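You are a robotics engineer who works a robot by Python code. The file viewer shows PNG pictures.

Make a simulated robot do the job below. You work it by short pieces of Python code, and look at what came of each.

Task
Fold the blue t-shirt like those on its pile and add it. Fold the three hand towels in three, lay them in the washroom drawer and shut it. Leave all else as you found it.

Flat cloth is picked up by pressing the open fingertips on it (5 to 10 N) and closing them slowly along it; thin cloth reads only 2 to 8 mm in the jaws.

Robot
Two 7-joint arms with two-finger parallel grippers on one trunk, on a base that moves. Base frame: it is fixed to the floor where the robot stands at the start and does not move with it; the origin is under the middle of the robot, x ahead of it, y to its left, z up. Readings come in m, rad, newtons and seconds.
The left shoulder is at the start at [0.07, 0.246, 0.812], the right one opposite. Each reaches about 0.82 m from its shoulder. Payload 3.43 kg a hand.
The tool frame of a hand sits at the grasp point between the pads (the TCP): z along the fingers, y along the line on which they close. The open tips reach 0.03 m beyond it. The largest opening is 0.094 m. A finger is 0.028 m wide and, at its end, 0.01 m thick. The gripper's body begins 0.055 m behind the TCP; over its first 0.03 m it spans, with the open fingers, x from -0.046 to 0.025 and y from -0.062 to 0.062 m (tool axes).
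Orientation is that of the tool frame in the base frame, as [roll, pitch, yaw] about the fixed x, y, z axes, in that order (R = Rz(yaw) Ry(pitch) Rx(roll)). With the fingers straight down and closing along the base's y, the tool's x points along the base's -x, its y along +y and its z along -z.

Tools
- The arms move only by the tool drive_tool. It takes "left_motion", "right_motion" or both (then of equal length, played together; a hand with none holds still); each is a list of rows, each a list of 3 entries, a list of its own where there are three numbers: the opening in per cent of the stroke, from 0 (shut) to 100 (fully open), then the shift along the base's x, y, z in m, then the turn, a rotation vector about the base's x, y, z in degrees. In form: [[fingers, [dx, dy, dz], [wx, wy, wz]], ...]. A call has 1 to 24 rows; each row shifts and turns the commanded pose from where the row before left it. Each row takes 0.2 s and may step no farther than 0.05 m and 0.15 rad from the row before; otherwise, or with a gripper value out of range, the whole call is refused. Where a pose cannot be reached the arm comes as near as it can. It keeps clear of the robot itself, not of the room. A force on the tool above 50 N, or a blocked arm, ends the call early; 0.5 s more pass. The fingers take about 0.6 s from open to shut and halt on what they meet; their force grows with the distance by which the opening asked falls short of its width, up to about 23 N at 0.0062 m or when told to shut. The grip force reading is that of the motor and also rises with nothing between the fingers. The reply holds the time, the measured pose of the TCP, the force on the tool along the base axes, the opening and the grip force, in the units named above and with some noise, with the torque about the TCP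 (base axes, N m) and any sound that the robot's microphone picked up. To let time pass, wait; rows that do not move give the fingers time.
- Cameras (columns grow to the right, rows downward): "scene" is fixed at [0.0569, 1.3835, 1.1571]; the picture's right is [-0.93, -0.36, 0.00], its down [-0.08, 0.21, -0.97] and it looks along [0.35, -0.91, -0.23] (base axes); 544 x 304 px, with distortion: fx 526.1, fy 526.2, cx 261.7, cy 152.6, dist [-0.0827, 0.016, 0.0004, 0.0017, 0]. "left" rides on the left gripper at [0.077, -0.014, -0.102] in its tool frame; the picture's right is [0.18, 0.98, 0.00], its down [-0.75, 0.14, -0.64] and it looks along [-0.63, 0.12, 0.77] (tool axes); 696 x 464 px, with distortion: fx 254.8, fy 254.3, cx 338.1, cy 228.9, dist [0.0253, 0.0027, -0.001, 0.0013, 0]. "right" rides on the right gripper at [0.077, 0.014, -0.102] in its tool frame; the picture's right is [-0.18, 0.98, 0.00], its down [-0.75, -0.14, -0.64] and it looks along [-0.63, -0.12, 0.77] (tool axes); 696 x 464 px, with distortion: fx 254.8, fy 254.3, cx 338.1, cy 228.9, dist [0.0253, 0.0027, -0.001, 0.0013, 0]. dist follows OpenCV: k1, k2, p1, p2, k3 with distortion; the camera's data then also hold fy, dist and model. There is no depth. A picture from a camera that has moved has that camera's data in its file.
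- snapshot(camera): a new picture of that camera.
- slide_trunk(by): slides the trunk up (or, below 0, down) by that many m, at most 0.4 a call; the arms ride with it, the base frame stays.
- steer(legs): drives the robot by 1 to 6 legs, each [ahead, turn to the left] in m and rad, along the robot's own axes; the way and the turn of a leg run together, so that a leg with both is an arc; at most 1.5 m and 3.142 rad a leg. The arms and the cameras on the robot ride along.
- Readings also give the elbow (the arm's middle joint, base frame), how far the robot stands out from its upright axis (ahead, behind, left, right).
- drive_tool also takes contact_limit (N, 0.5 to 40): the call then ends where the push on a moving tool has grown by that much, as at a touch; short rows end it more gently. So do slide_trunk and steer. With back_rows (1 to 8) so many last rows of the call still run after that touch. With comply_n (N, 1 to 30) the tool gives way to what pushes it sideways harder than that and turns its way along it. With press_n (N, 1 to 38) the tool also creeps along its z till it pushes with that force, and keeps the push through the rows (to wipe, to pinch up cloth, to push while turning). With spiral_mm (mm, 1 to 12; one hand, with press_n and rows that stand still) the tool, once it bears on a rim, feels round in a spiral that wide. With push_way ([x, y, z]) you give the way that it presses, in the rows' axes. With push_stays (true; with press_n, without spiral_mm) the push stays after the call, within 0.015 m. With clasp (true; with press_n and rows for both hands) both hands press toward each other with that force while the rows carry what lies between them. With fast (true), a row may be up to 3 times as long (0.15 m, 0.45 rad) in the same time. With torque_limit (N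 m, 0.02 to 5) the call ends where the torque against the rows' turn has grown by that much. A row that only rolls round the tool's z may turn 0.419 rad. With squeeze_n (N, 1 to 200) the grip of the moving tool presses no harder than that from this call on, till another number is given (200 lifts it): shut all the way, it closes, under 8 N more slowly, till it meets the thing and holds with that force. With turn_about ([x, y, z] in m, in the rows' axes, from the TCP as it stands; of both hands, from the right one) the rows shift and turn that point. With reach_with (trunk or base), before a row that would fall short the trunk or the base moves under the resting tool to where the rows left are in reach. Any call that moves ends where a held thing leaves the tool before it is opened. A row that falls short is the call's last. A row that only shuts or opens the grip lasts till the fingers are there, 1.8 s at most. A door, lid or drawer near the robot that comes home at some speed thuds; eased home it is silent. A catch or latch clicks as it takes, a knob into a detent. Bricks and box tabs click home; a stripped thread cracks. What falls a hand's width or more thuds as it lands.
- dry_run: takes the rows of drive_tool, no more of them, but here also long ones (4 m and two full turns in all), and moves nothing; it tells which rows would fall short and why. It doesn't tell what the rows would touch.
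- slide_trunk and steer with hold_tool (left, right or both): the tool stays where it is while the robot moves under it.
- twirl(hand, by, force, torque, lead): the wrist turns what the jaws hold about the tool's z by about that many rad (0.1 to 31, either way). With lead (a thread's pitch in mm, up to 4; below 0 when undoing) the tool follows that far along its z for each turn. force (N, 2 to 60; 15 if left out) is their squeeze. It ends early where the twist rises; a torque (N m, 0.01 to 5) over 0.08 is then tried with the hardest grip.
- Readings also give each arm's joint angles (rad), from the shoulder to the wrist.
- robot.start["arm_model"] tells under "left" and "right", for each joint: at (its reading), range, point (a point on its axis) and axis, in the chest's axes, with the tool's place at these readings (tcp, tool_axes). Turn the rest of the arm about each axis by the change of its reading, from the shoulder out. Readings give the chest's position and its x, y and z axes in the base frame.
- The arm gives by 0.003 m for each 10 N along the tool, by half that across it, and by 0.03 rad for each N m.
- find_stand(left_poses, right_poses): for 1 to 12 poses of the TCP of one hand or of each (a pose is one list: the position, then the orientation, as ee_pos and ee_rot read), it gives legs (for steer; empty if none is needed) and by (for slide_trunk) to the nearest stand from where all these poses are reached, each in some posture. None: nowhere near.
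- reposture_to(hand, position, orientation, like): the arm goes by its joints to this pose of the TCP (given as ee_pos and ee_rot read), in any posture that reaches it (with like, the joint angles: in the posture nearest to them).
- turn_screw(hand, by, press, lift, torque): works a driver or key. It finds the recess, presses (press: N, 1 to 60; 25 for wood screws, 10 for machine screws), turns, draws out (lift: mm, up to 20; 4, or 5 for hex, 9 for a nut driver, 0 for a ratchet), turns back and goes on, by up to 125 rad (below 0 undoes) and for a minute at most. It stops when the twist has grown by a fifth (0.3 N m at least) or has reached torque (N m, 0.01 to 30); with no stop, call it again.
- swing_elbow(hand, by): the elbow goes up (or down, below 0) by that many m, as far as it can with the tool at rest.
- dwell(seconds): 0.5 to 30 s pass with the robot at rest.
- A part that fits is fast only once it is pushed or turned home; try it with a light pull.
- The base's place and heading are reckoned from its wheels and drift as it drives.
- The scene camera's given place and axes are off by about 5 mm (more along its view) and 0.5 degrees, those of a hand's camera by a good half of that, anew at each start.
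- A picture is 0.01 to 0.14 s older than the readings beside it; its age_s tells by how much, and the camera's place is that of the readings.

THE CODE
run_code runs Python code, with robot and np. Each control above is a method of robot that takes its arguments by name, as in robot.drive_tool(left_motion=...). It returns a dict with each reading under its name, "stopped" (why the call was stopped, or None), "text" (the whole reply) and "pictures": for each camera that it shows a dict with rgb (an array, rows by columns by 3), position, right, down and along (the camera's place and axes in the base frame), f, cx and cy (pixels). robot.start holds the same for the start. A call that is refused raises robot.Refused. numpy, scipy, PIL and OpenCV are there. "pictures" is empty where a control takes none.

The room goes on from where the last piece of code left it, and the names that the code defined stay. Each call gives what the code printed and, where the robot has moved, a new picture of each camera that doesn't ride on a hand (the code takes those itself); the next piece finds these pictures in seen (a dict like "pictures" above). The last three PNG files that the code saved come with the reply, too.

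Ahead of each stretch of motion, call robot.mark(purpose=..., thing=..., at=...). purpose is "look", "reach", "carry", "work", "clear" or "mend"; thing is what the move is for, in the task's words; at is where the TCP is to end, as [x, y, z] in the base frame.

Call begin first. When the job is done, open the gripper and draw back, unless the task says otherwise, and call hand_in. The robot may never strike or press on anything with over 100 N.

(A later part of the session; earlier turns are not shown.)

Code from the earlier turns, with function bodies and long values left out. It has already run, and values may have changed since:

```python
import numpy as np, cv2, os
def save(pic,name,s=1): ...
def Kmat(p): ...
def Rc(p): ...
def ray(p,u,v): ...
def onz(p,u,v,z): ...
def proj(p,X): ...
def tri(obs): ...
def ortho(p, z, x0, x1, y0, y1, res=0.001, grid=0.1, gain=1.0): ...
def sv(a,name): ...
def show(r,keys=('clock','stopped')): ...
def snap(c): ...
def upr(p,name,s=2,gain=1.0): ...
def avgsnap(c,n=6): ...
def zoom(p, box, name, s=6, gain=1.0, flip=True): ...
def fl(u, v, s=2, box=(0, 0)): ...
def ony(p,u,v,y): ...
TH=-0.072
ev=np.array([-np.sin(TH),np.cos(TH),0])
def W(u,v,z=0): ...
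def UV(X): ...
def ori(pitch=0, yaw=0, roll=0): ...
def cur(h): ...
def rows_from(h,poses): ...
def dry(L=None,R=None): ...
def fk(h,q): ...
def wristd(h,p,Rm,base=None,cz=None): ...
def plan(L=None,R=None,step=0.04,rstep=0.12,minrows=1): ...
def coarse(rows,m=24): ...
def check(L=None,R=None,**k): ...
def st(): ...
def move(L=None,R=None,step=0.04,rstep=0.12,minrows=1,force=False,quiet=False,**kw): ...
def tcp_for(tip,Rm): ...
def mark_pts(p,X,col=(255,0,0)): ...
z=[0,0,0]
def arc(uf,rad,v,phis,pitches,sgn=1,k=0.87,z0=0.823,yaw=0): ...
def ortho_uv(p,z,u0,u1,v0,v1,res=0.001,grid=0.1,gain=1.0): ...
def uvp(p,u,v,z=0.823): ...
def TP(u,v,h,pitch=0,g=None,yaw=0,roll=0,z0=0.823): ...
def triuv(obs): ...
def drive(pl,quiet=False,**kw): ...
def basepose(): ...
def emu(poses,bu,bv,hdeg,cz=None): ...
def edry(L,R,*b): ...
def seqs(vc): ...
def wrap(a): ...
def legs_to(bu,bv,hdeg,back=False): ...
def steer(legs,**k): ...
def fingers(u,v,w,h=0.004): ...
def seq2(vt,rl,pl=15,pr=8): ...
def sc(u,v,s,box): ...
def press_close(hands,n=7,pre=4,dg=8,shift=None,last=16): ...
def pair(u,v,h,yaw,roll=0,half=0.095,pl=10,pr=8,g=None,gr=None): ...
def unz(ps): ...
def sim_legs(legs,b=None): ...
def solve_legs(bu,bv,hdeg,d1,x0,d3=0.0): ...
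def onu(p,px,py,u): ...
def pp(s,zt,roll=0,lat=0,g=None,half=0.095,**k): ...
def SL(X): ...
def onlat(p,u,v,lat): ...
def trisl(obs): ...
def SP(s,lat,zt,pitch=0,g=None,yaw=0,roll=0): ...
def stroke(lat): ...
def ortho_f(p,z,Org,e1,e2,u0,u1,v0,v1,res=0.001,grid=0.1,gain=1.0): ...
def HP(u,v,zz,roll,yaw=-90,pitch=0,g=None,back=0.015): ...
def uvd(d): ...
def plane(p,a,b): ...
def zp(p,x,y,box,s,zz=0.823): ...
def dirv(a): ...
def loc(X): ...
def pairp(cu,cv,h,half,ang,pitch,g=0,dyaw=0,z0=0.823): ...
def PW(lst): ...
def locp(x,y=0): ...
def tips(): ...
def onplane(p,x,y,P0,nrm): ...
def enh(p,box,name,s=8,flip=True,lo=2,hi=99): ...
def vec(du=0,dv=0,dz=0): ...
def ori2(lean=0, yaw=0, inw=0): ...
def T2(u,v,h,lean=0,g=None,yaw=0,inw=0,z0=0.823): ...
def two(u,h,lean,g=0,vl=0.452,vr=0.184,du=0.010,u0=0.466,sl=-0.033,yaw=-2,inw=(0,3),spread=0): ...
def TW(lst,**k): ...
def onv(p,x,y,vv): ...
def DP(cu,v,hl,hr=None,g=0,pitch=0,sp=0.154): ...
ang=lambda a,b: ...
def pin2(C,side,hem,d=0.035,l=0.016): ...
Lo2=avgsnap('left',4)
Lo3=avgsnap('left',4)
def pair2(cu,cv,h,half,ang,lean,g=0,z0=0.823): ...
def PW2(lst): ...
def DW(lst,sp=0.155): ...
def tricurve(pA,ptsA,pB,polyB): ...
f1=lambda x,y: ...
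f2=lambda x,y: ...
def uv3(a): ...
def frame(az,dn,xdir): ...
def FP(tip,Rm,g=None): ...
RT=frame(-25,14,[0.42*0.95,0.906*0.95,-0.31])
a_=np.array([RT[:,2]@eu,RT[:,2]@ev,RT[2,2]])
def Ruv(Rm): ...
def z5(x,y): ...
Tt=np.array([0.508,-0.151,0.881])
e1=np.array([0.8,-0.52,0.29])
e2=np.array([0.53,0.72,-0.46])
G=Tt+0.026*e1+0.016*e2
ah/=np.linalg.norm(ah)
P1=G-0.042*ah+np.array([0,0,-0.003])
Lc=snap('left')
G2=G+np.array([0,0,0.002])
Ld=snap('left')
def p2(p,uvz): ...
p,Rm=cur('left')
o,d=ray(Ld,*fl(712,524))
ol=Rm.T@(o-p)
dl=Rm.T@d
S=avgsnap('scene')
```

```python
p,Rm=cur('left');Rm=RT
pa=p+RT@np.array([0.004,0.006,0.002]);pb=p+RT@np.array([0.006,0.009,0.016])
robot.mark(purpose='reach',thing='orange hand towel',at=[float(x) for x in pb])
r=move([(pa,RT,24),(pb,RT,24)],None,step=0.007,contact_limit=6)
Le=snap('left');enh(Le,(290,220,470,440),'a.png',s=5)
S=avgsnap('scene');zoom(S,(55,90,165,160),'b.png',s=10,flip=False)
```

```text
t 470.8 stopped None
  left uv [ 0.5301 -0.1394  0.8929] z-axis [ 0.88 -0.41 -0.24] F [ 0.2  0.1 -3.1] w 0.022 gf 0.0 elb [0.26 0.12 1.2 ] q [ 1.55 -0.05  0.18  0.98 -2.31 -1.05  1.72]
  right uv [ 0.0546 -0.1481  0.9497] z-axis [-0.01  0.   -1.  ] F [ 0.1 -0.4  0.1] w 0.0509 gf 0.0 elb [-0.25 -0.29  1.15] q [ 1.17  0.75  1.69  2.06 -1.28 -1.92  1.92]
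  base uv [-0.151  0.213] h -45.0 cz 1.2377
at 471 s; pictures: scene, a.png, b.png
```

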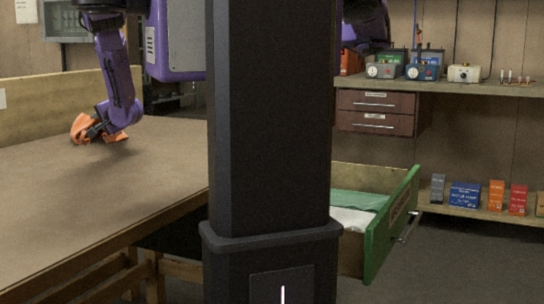

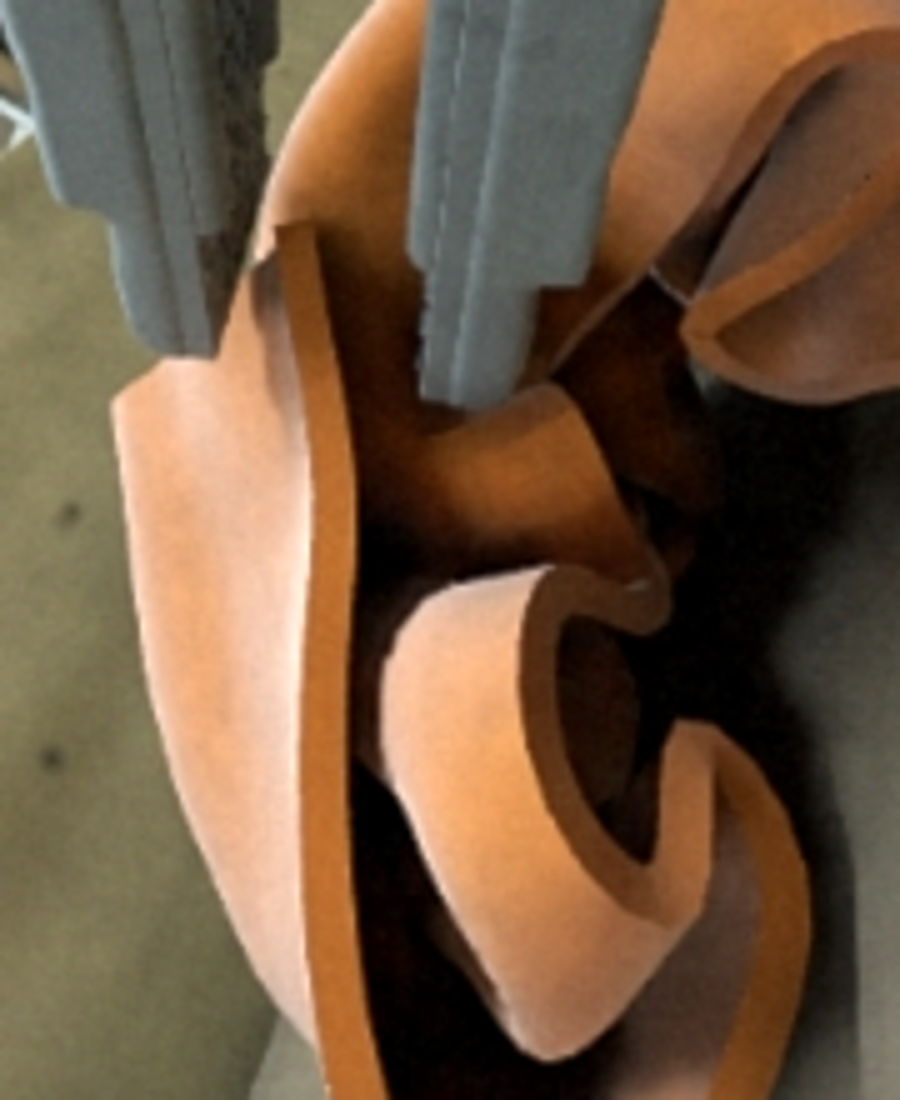

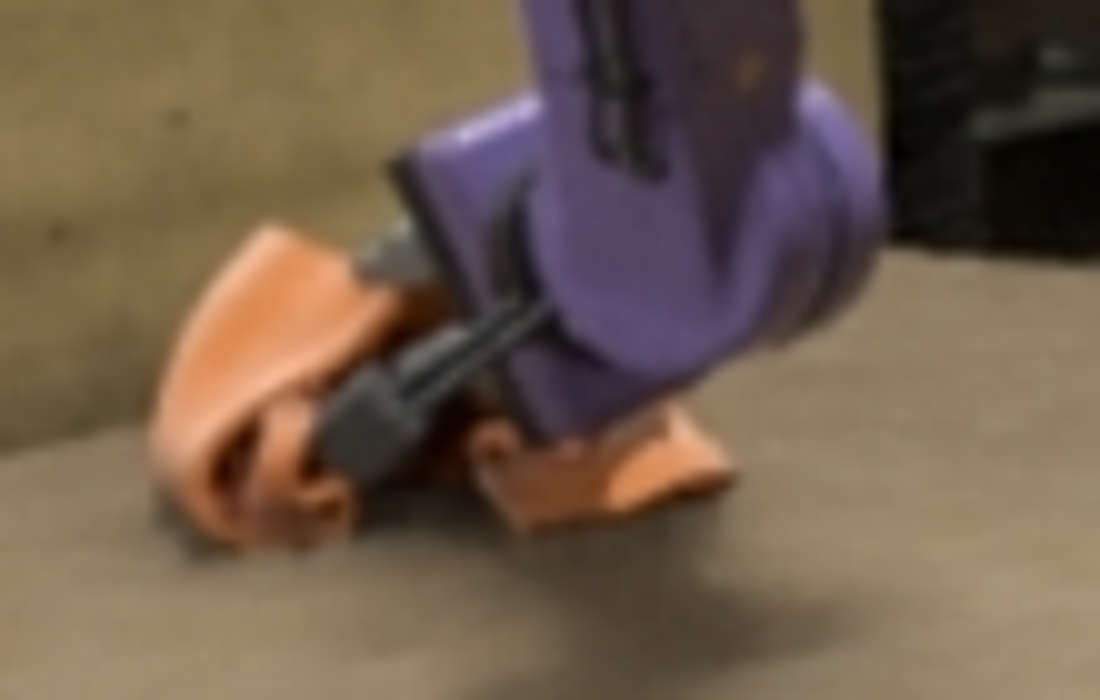

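```python
r=drive({'left':[[16,z,z],[8,z,z],[0,z,z],[0,z,z]]})
Lf=snap('left');enh(Lf,(310,220,410,340),'a.png',s=9)
```

```text
t 472.7 stopped None
  left uv [ 0.5301 -0.1399  0.8928] z-axis [ 0.88 -0.41 -0.24] F [ 0.1 -0.3 -3.4] w 0.0023 gf 23.3 elb [0.26 0.12 1.2 ] q [ 1.55 -0.05  0.18  0.98 -2.31 -1.05  1.71]
  right uv [ 0.0546 -0.1481  0.9497] z-axis [-0.01  0.   -1.  ] F [ 0.2 -0.4  0.2] w 0.0509 gf 0.1 elb [-0.25 -0.29  1.15] q [ 1.17  0.75  1.69  2.06 -1.28 -1.92  1.92]
  base uv [-0.151  0.213] h -45.0 cz 1.2377
at 473 s; pictures: scene, a.png
```

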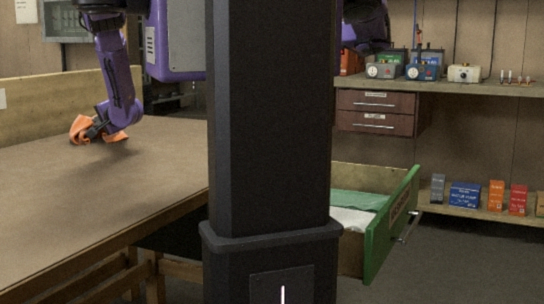

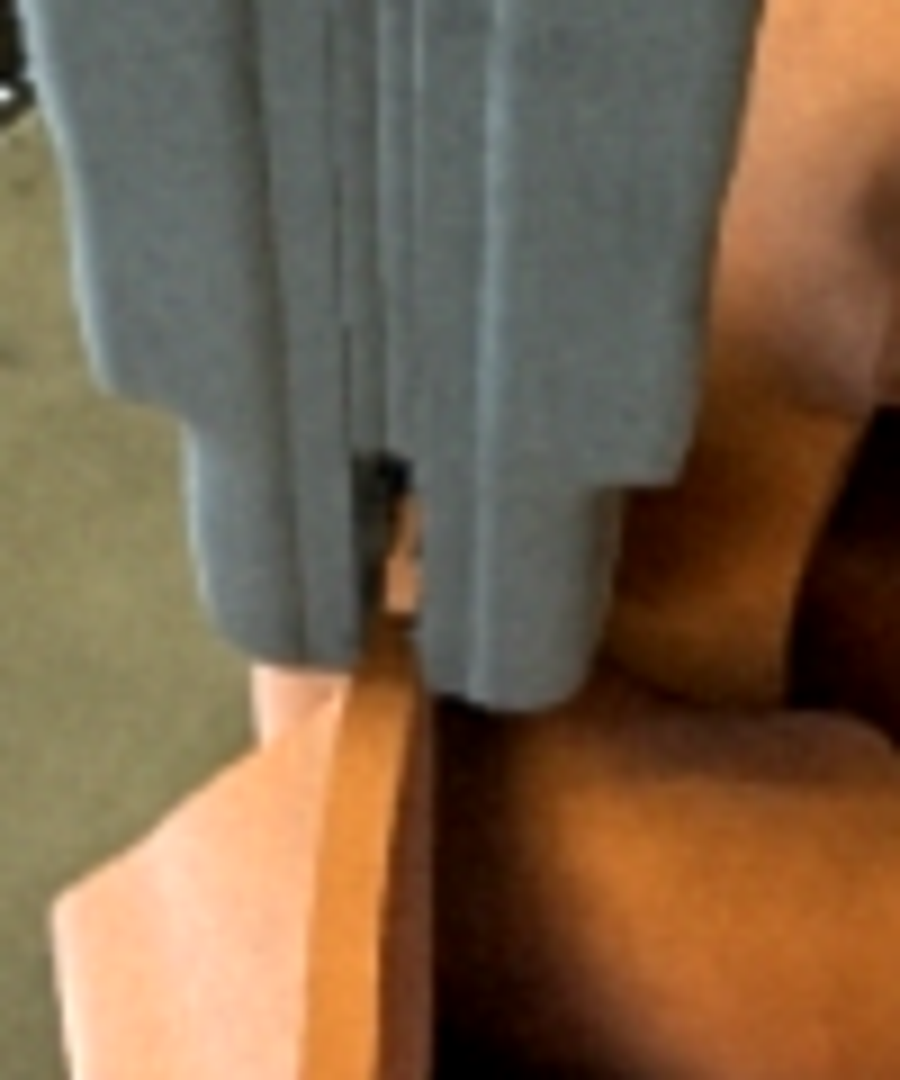

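```python
Lf=avgsnap('left');enh(Lf,(335,260,380,315),'a.png',s=20);upr(Lf,'c.png')
S=avgsnap('scene');zoom(S,(60,100,130,150),'b.png',s=16,flip=False)
p,Rm=cur('left')
for px in [(707,576),(707,590)]:
    o,d=ray(Lf,*fl(*px))
    ol=Rm.T@(o-p);dl=Rm.T@d
    print([(ol+dl*(zt-ol[2])/dl[2]).round(4) for zt in (0.02,0.025,0.03)])
print([robot.snapshot(camera='left').get('left_gripper_width') for i in range(2)])
```

```text
[array([ 0.0124, -0.0008,  0.02  ]), array([ 0.0098, -0.0002,  0.025 ]), array([0.0072, 0.0003, 0.03  ])]
[array([ 0.0164, -0.0016,  0.02  ]), array([ 0.014, -0.001,  0.025]), array([ 0.0115, -0.0005,  0.03  ])]
[None, None]
at 473 s; pictures: a.png, c.png, b.png
```

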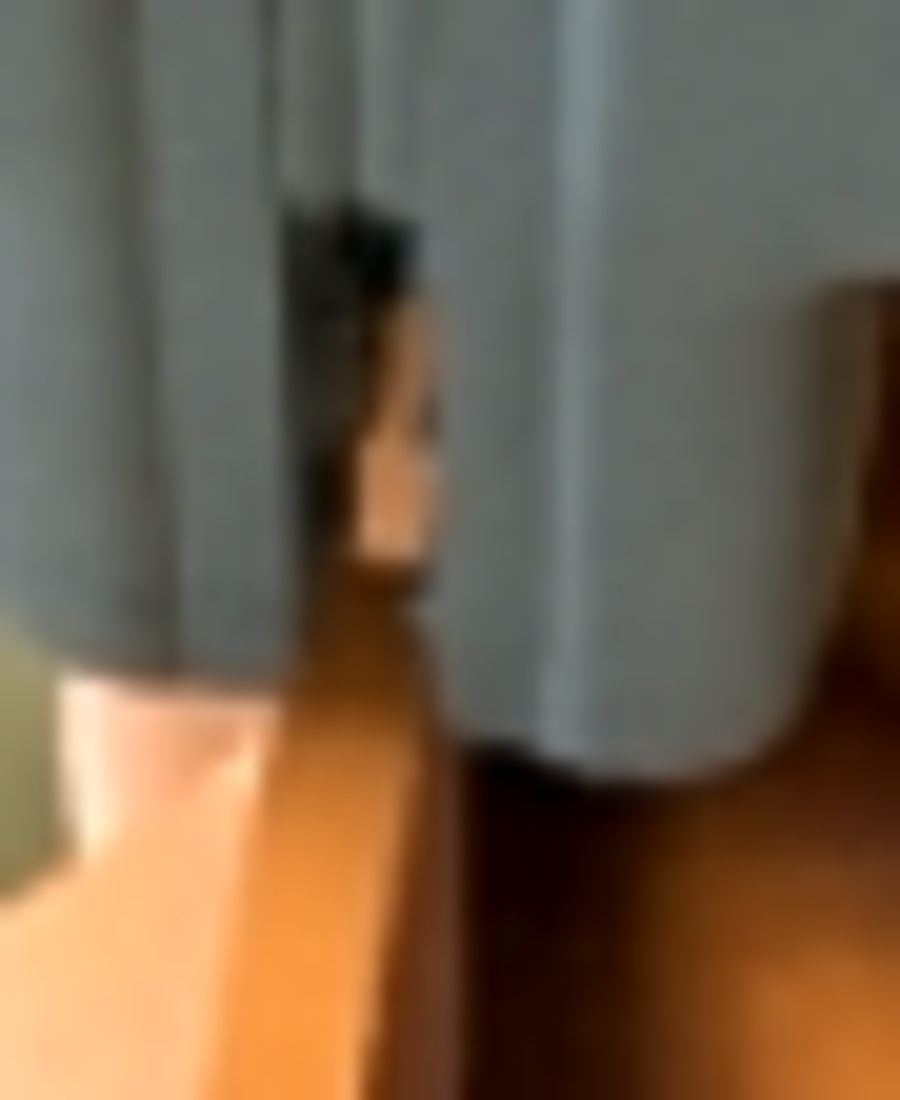

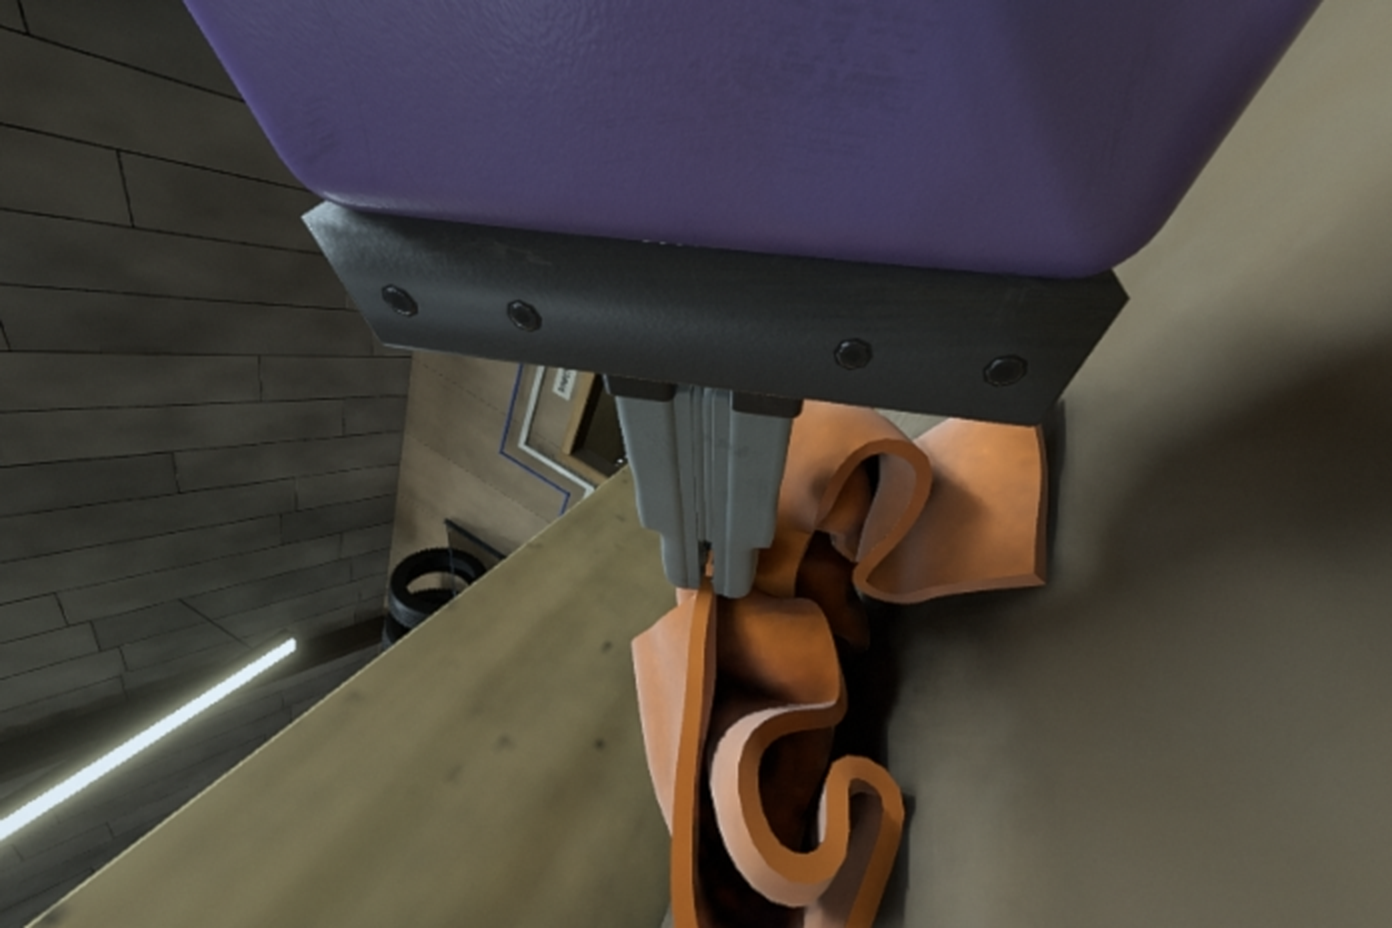

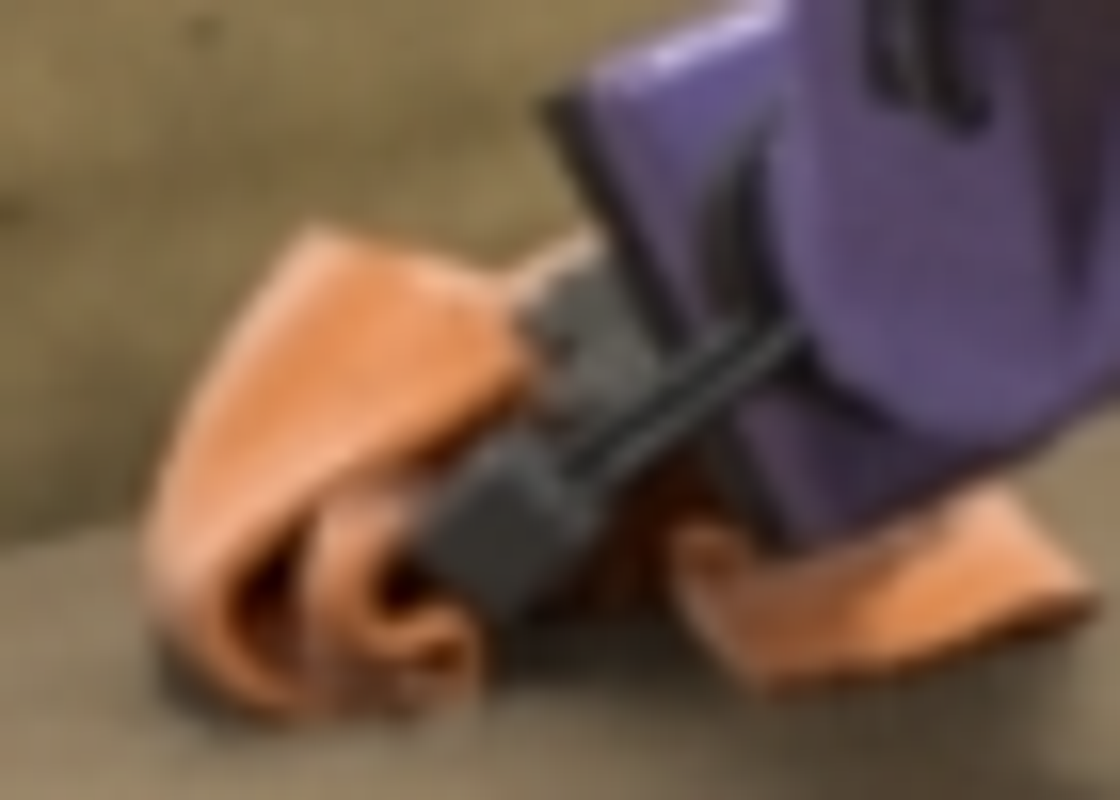

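```python
tp=UV(tips()[0]);print(tp)
print(Ruv(ori2(60,0,0)),Ruv(ori2(60,90,0)),Ruv(ori2(60,-90,0)),Ruv(ori2(60,-90,30)),sep='\n')
```

```text
[ 0.55644009 -0.15225205  0.88554629]
[[-0.5   -0.    -0.866]
 [ 0.     1.    -0.   ]
 [ 0.866 -0.    -0.5  ]]
[[-0.    -1.    -0.   ]
 [-0.5    0.    -0.866]
 [ 0.866 -0.    -0.5  ]]
[[ 0.     1.     0.   ]
 [ 0.5   -0.     0.866]
 [ 0.866 -0.    -0.5  ]]
[[-0.433  0.866  0.25 ]
 [ 0.5   -0.     0.866]
 [ 0.75   0.5   -0.433]]
at 473 s; pictures: none, as the robot has not moved
```

```python
R1=frame(-35,30,[0.4,0.85,-0.4]);print(Ruv(R1))
Lw=[FP((0.558,-0.152,0.915),RT,0),FP((0.545,-0.152,1.03),R1,0)]
robot.mark(purpose='carry',thing='orange hand towel',at=[float(x) for x in Lw[-1][0]])
r=move(Lw,None,step=0.016)
Lg=avgsnap('left');enh(Lg,(335,260,380,315),'a.png',s=20);upr(Lg,'c.png')
S=avgsnap('scene');zoom(S,(40,30,180,160),'b.png',s=7,flip=False)
```

```text
[[ 0.35   0.864 -0.362]
 [ 0.612  0.082  0.787]
 [ 0.709 -0.497 -0.5  ]]
t 475.2 stopped None
  left uv [ 0.5232 -0.1367  1.0453] z-axis [ 0.71 -0.5  -0.5 ] F [ 0.4 -0.4 -3.4] w 0.0023 gf 23.9 elb [0.26 0.17 1.37] q [ 2.15  0.07  0.19  1.46 -2.34 -0.55  1.46]
  right uv [ 0.0543 -0.1479  0.9498] z-axis [-0.01  0.   -1.  ] F [ 0.1 -0.6  0.4] w 0.0509 gf 0.0 elb [-0.25 -0.29  1.15] q [ 1.17  0.75  1.69  2.06 -1.28 -1.92  1.92]
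  base uv [-0.151  0.213] h -45.0 cz 1.2376
at 476 s; pictures: scene, a.png, c.png, b.png
```

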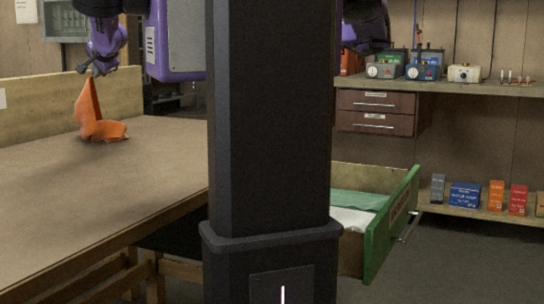

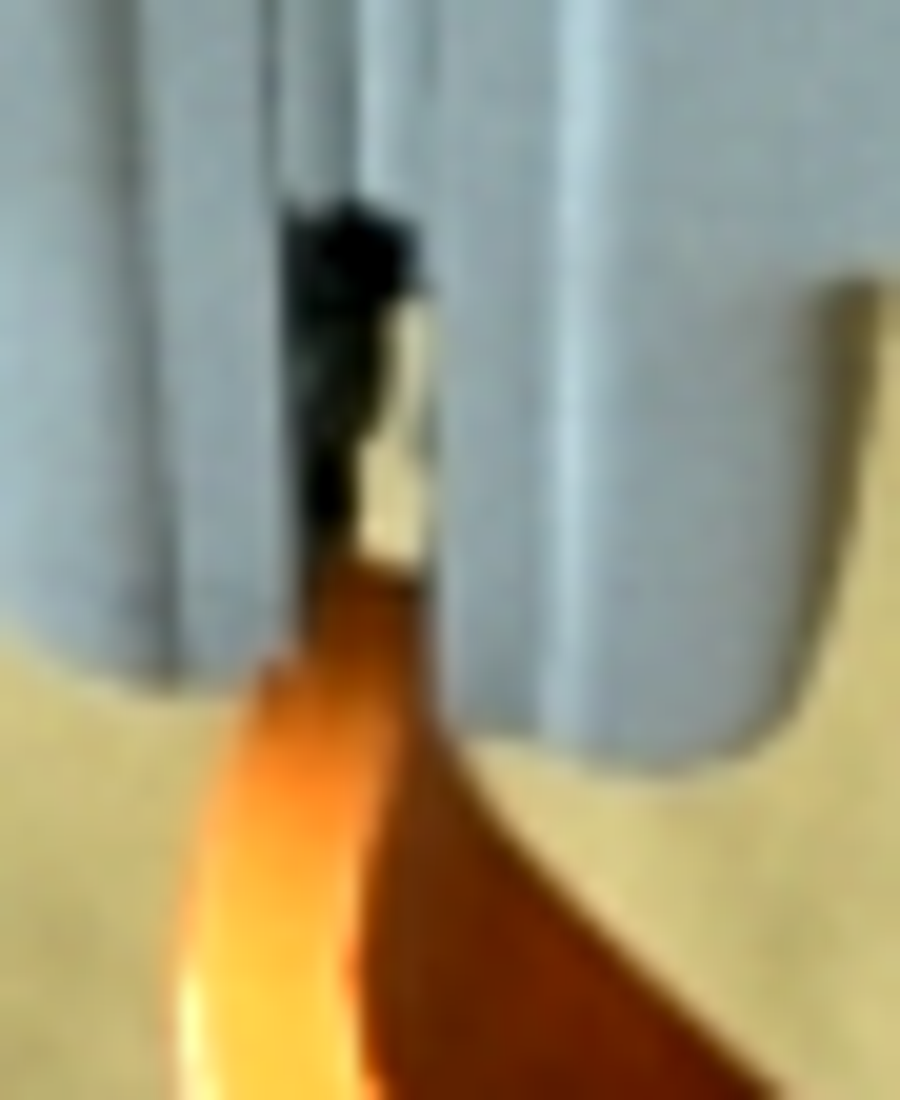

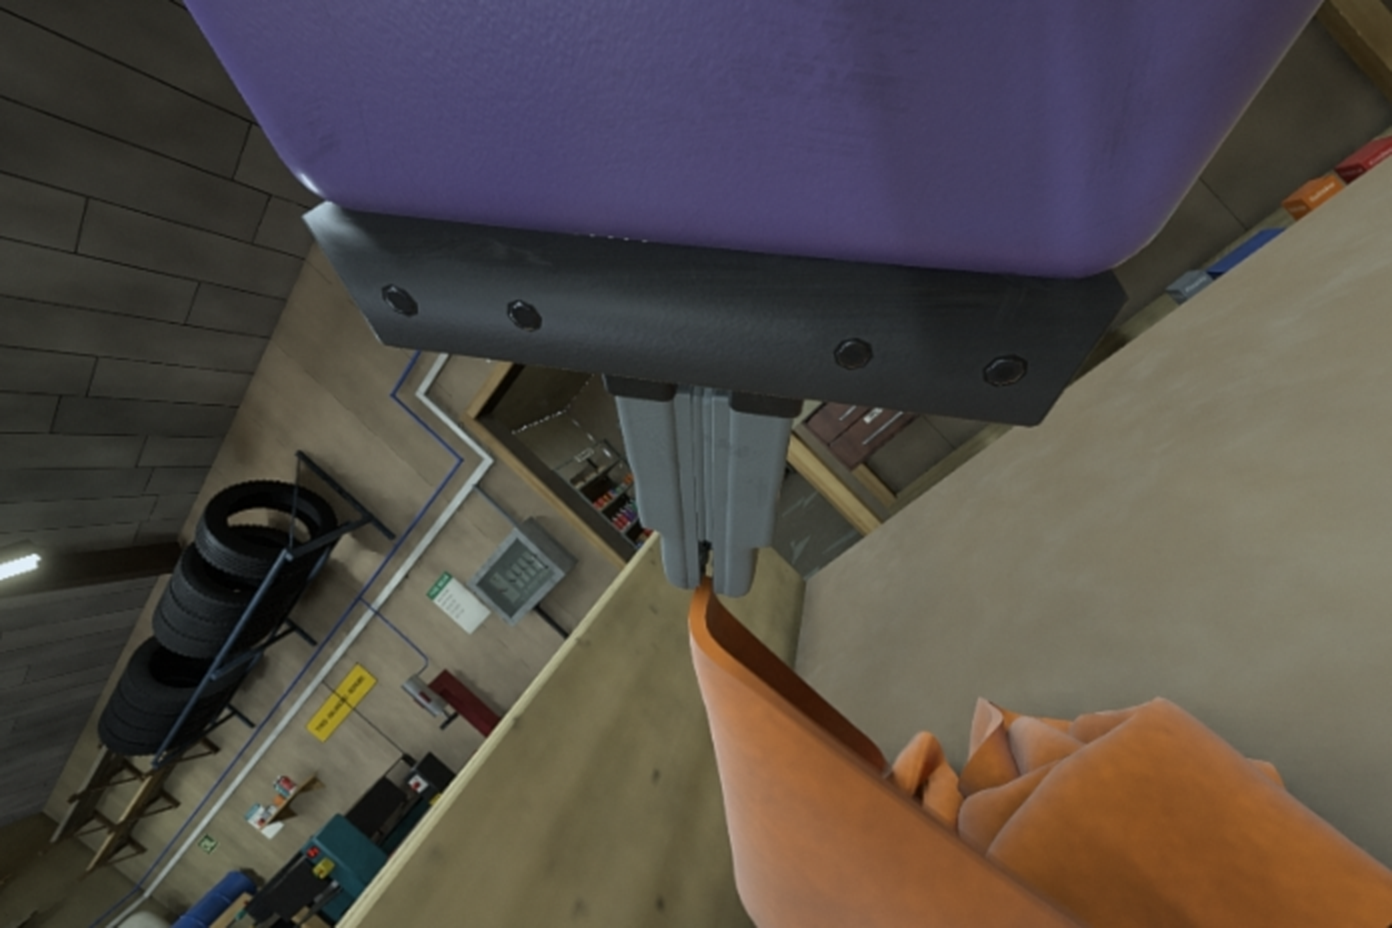

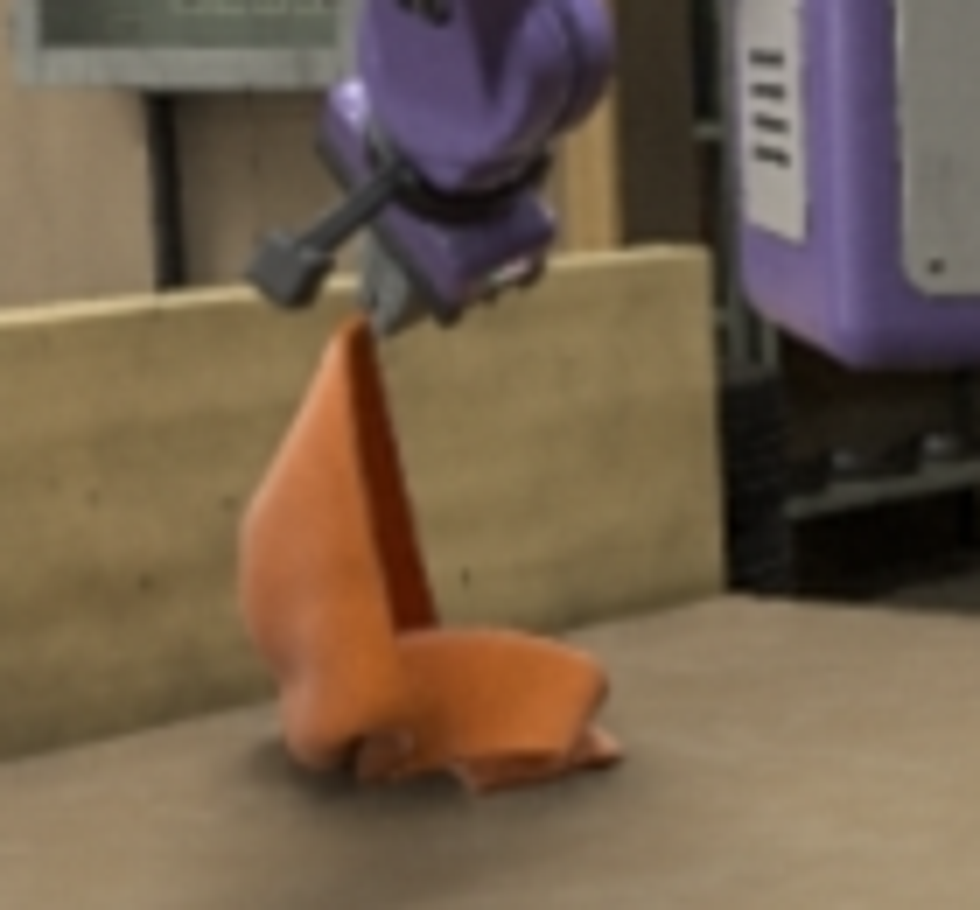

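```python
R2=frame(-42,38,[0.5,0.75,-0.45]);R3=frame(-55,42,[0.55,0.5,-0.6]);print(Ruv(R2),Ruv(R3))
Lw=[FP((0.51,-0.155,1.20),R2,0),FP((0.45,-0.145,1.36),R3,0),FP((0.38,-0.13,1.43),R3,0)]
print(check(Lw,None,step=0.025))
print([wristd('left',*a[:2]) for a in Lw])
```

```text
[[ 0.401  0.849 -0.345]
 [ 0.704 -0.045  0.708]
 [ 0.586 -0.527 -0.616]] [[ 0.456  0.783 -0.422]
 [ 0.781 -0.125  0.612]
 [ 0.426 -0.609 -0.669]]
every row is in reach
[0.496, 0.524, 0.522]
at 476 s; pictures: scene
```

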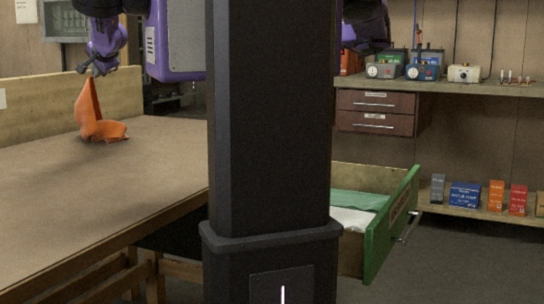

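```python
robot.mark(purpose='carry',thing='orange hand towel',at=[float(x) for x in Lw[-1][0]])
r=move(Lw,None,step=0.022)
Lh=avgsnap('left');enh(Lh,(335,260,380,315),'a.png',s=12);upr(Lh,'c.png')
S=avgsnap('scene');zoom(S,(60,0,220,190),'b.png',s=6,flip=False)
```

```text
t 481.5 stopped None
  left uv [ 0.3671 -0.1121  1.45  ] z-axis [ 0.43 -0.6  -0.67] F [ 0.3 -0.9 -3.7] w 0.0023 gf 22.8 elb [0.25 0.32 1.46] q [ 2.64  0.49  1.04  1.36 -0.78 -1.34  0.01]
  right uv [ 0.0545 -0.1481  0.9497] z-axis [-0.01  0.   -1.  ] F [ 0.5 -0.5  0.2] w 0.0509 gf 0.1 elb [-0.25 -0.29  1.15] q [ 1.17  0.75  1.69  2.06 -1.28 -1.92  1.92]
  base uv [-0.151  0.213] h -45.0 cz 1.2379
at 482 s; pictures: scene, a.png, c.png, b.png
```

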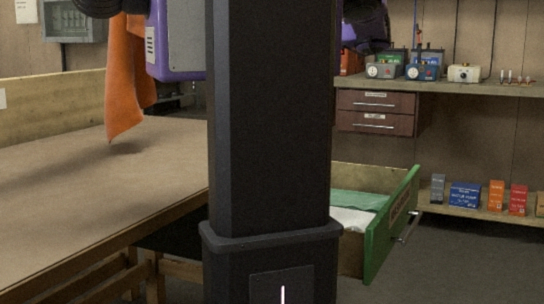

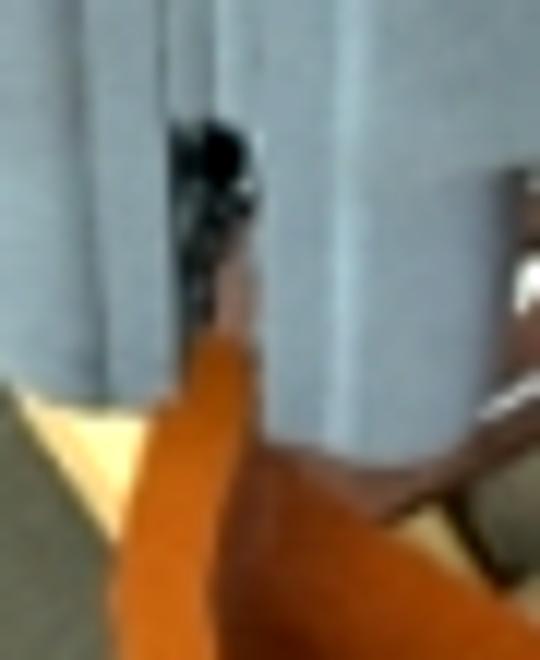

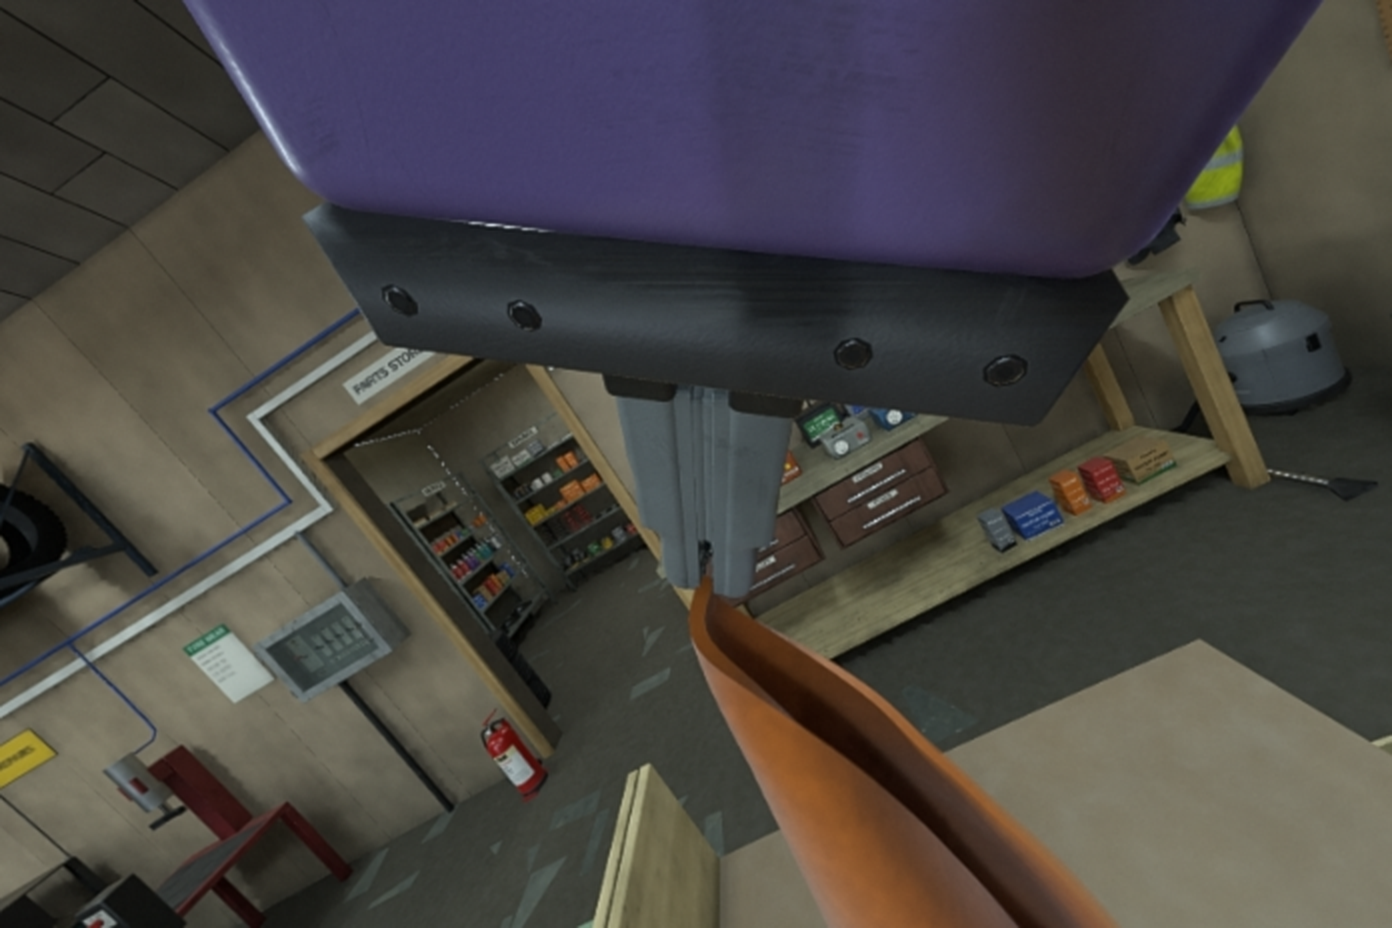

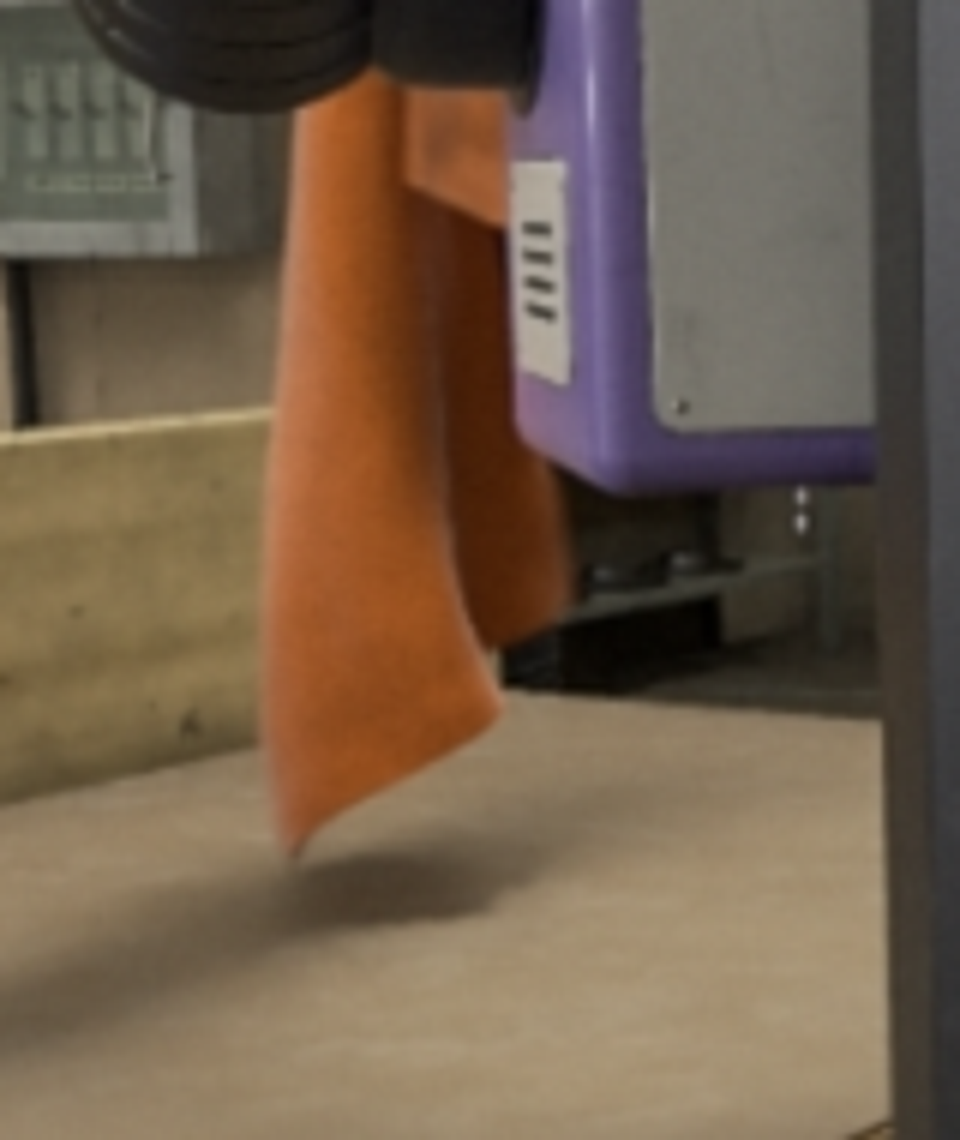

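```python
Rr=snap('right');upr(Rr,'a.png')
S=avgsnap('scene');enh(S,(100,0,160,60),'b.png',s=14,flip=False)
for px in [(60+405/6,180/6),(60+505/6,225/6),(60+502/6,712/6),(60+295/6,855/6)]:
    print([UV(onplane(S,px[0]-0.5,px[1]-0.5,W(0,vv,0),ev)).round(3) for vv in (-0.08,-0.13,-0.18,-0.23)])
print(Ruv(cur('right')[1]))
```

```text
[array([ 0.358, -0.08 ,  1.159]), array([ 0.399, -0.13 ,  1.159]), array([ 0.441, -0.18 ,  1.159]), array([ 0.482, -0.23 ,  1.159])]
[array([ 0.303, -0.08 ,  1.139]), array([ 0.342, -0.13 ,  1.138]), array([ 0.381, -0.18 ,  1.137]), array([ 0.42 , -0.23 ,  1.136])]
[array([ 0.317, -0.08 ,  0.918]), array([ 0.357, -0.13 ,  0.908]), array([ 0.396, -0.18 ,  0.897]), array([ 0.436, -0.23 ,  0.887])]
[array([ 0.448, -0.08 ,  0.839]), array([ 0.493, -0.13 ,  0.825]), array([ 0.538, -0.18 ,  0.811]), array([ 0.583, -0.23 ,  0.797])]
[[-0.703  0.711  0.005]
 [ 0.711  0.703 -0.004]
 [-0.006  0.001 -1.   ]]
at 486 s; pictures: a.png, b.png
```

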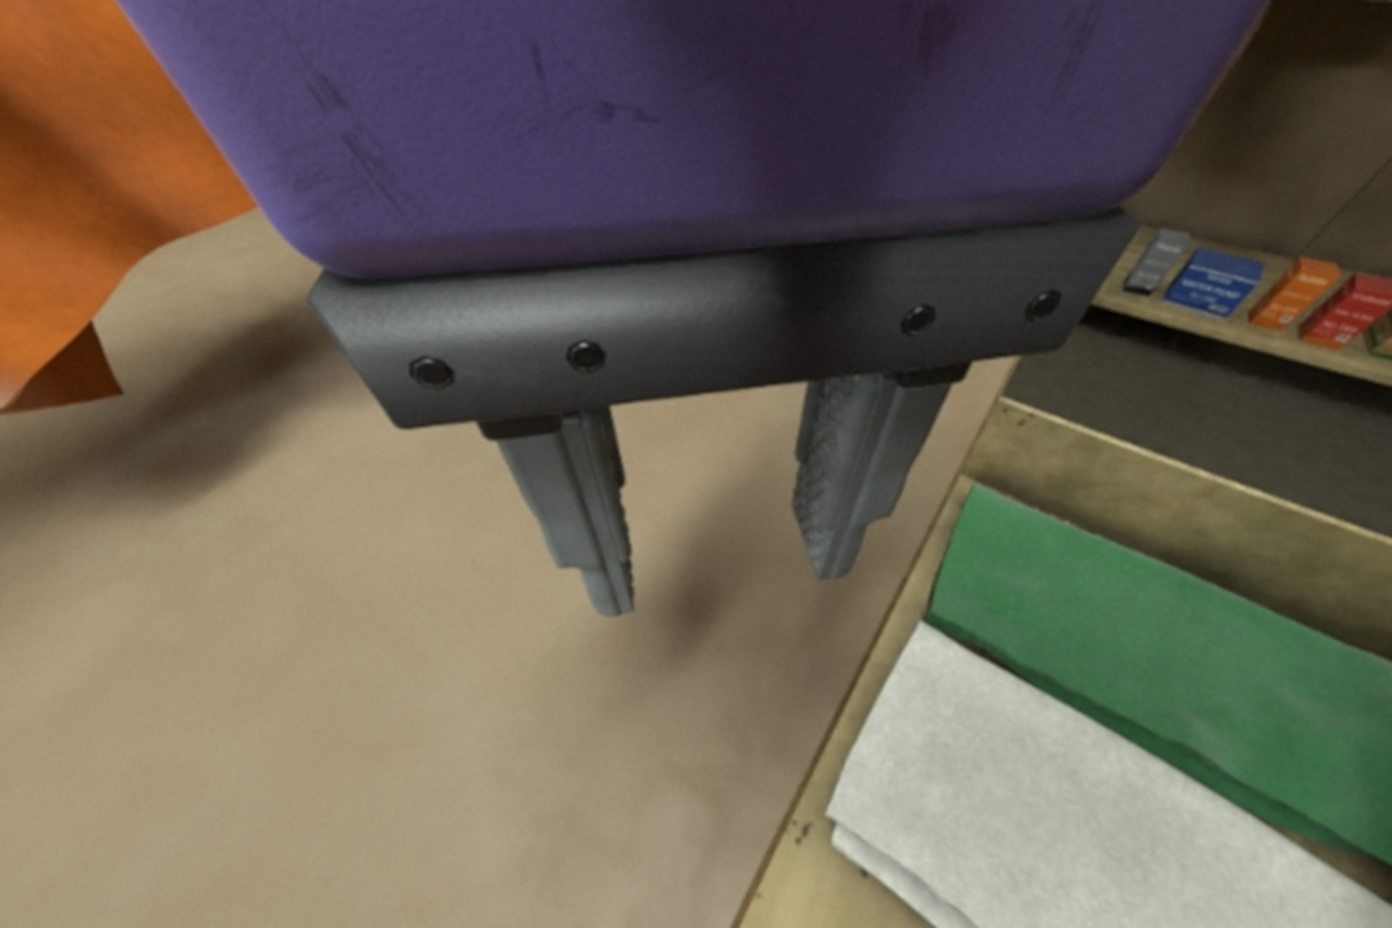

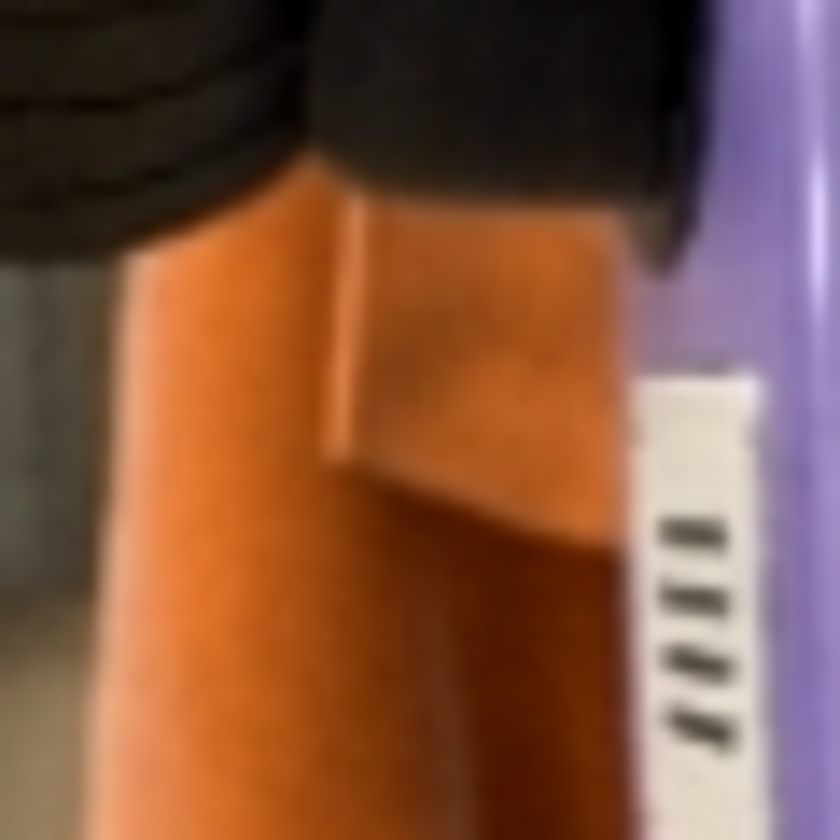

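```python
robot.mark(purpose='carry',thing='orange hand towel',at=[float(x) for x in W(0.45,0.35,1.45)])
r=steer([[0,TH+np.radians(0)-basepose()[2]]])
S=snap('scene');zoom(S,(0,0,200,230),'b.png',s=5,flip=False)
print(UV(tips()[0]),Ruv(cur('left')[1]))
```

```text
t 489.0 stopped None
  left uv [0.4476 0.34   1.449 ] z-axis [ 0.73 -0.14 -0.67] F [ 0.4 -0.4 -4.1] w 0.0023 gf 23.0 elb [0.07 0.57 1.46] q [ 2.62  0.5   1.07  1.36 -0.8  -1.36  0.02]
  right uv [0.2469 0.0974 0.9494] z-axis [-0.01 -0.   -1.  ] F [ 0.8 -0.3  0. ] w 0.0509 gf 0.0 elb [ 0.12 -0.21  1.15] q [ 1.17  0.75  1.69  2.06 -1.28 -1.91  1.92]
  base uv [-0.156  0.213] h -1.0 cz 1.2384
[0.46939531 0.3357581  1.42879152] [[-0.219  0.881 -0.42 ]
 [ 0.653  0.452  0.608]
 [ 0.726 -0.141 -0.674]]
at 489 s; pictures: scene, b.png
```

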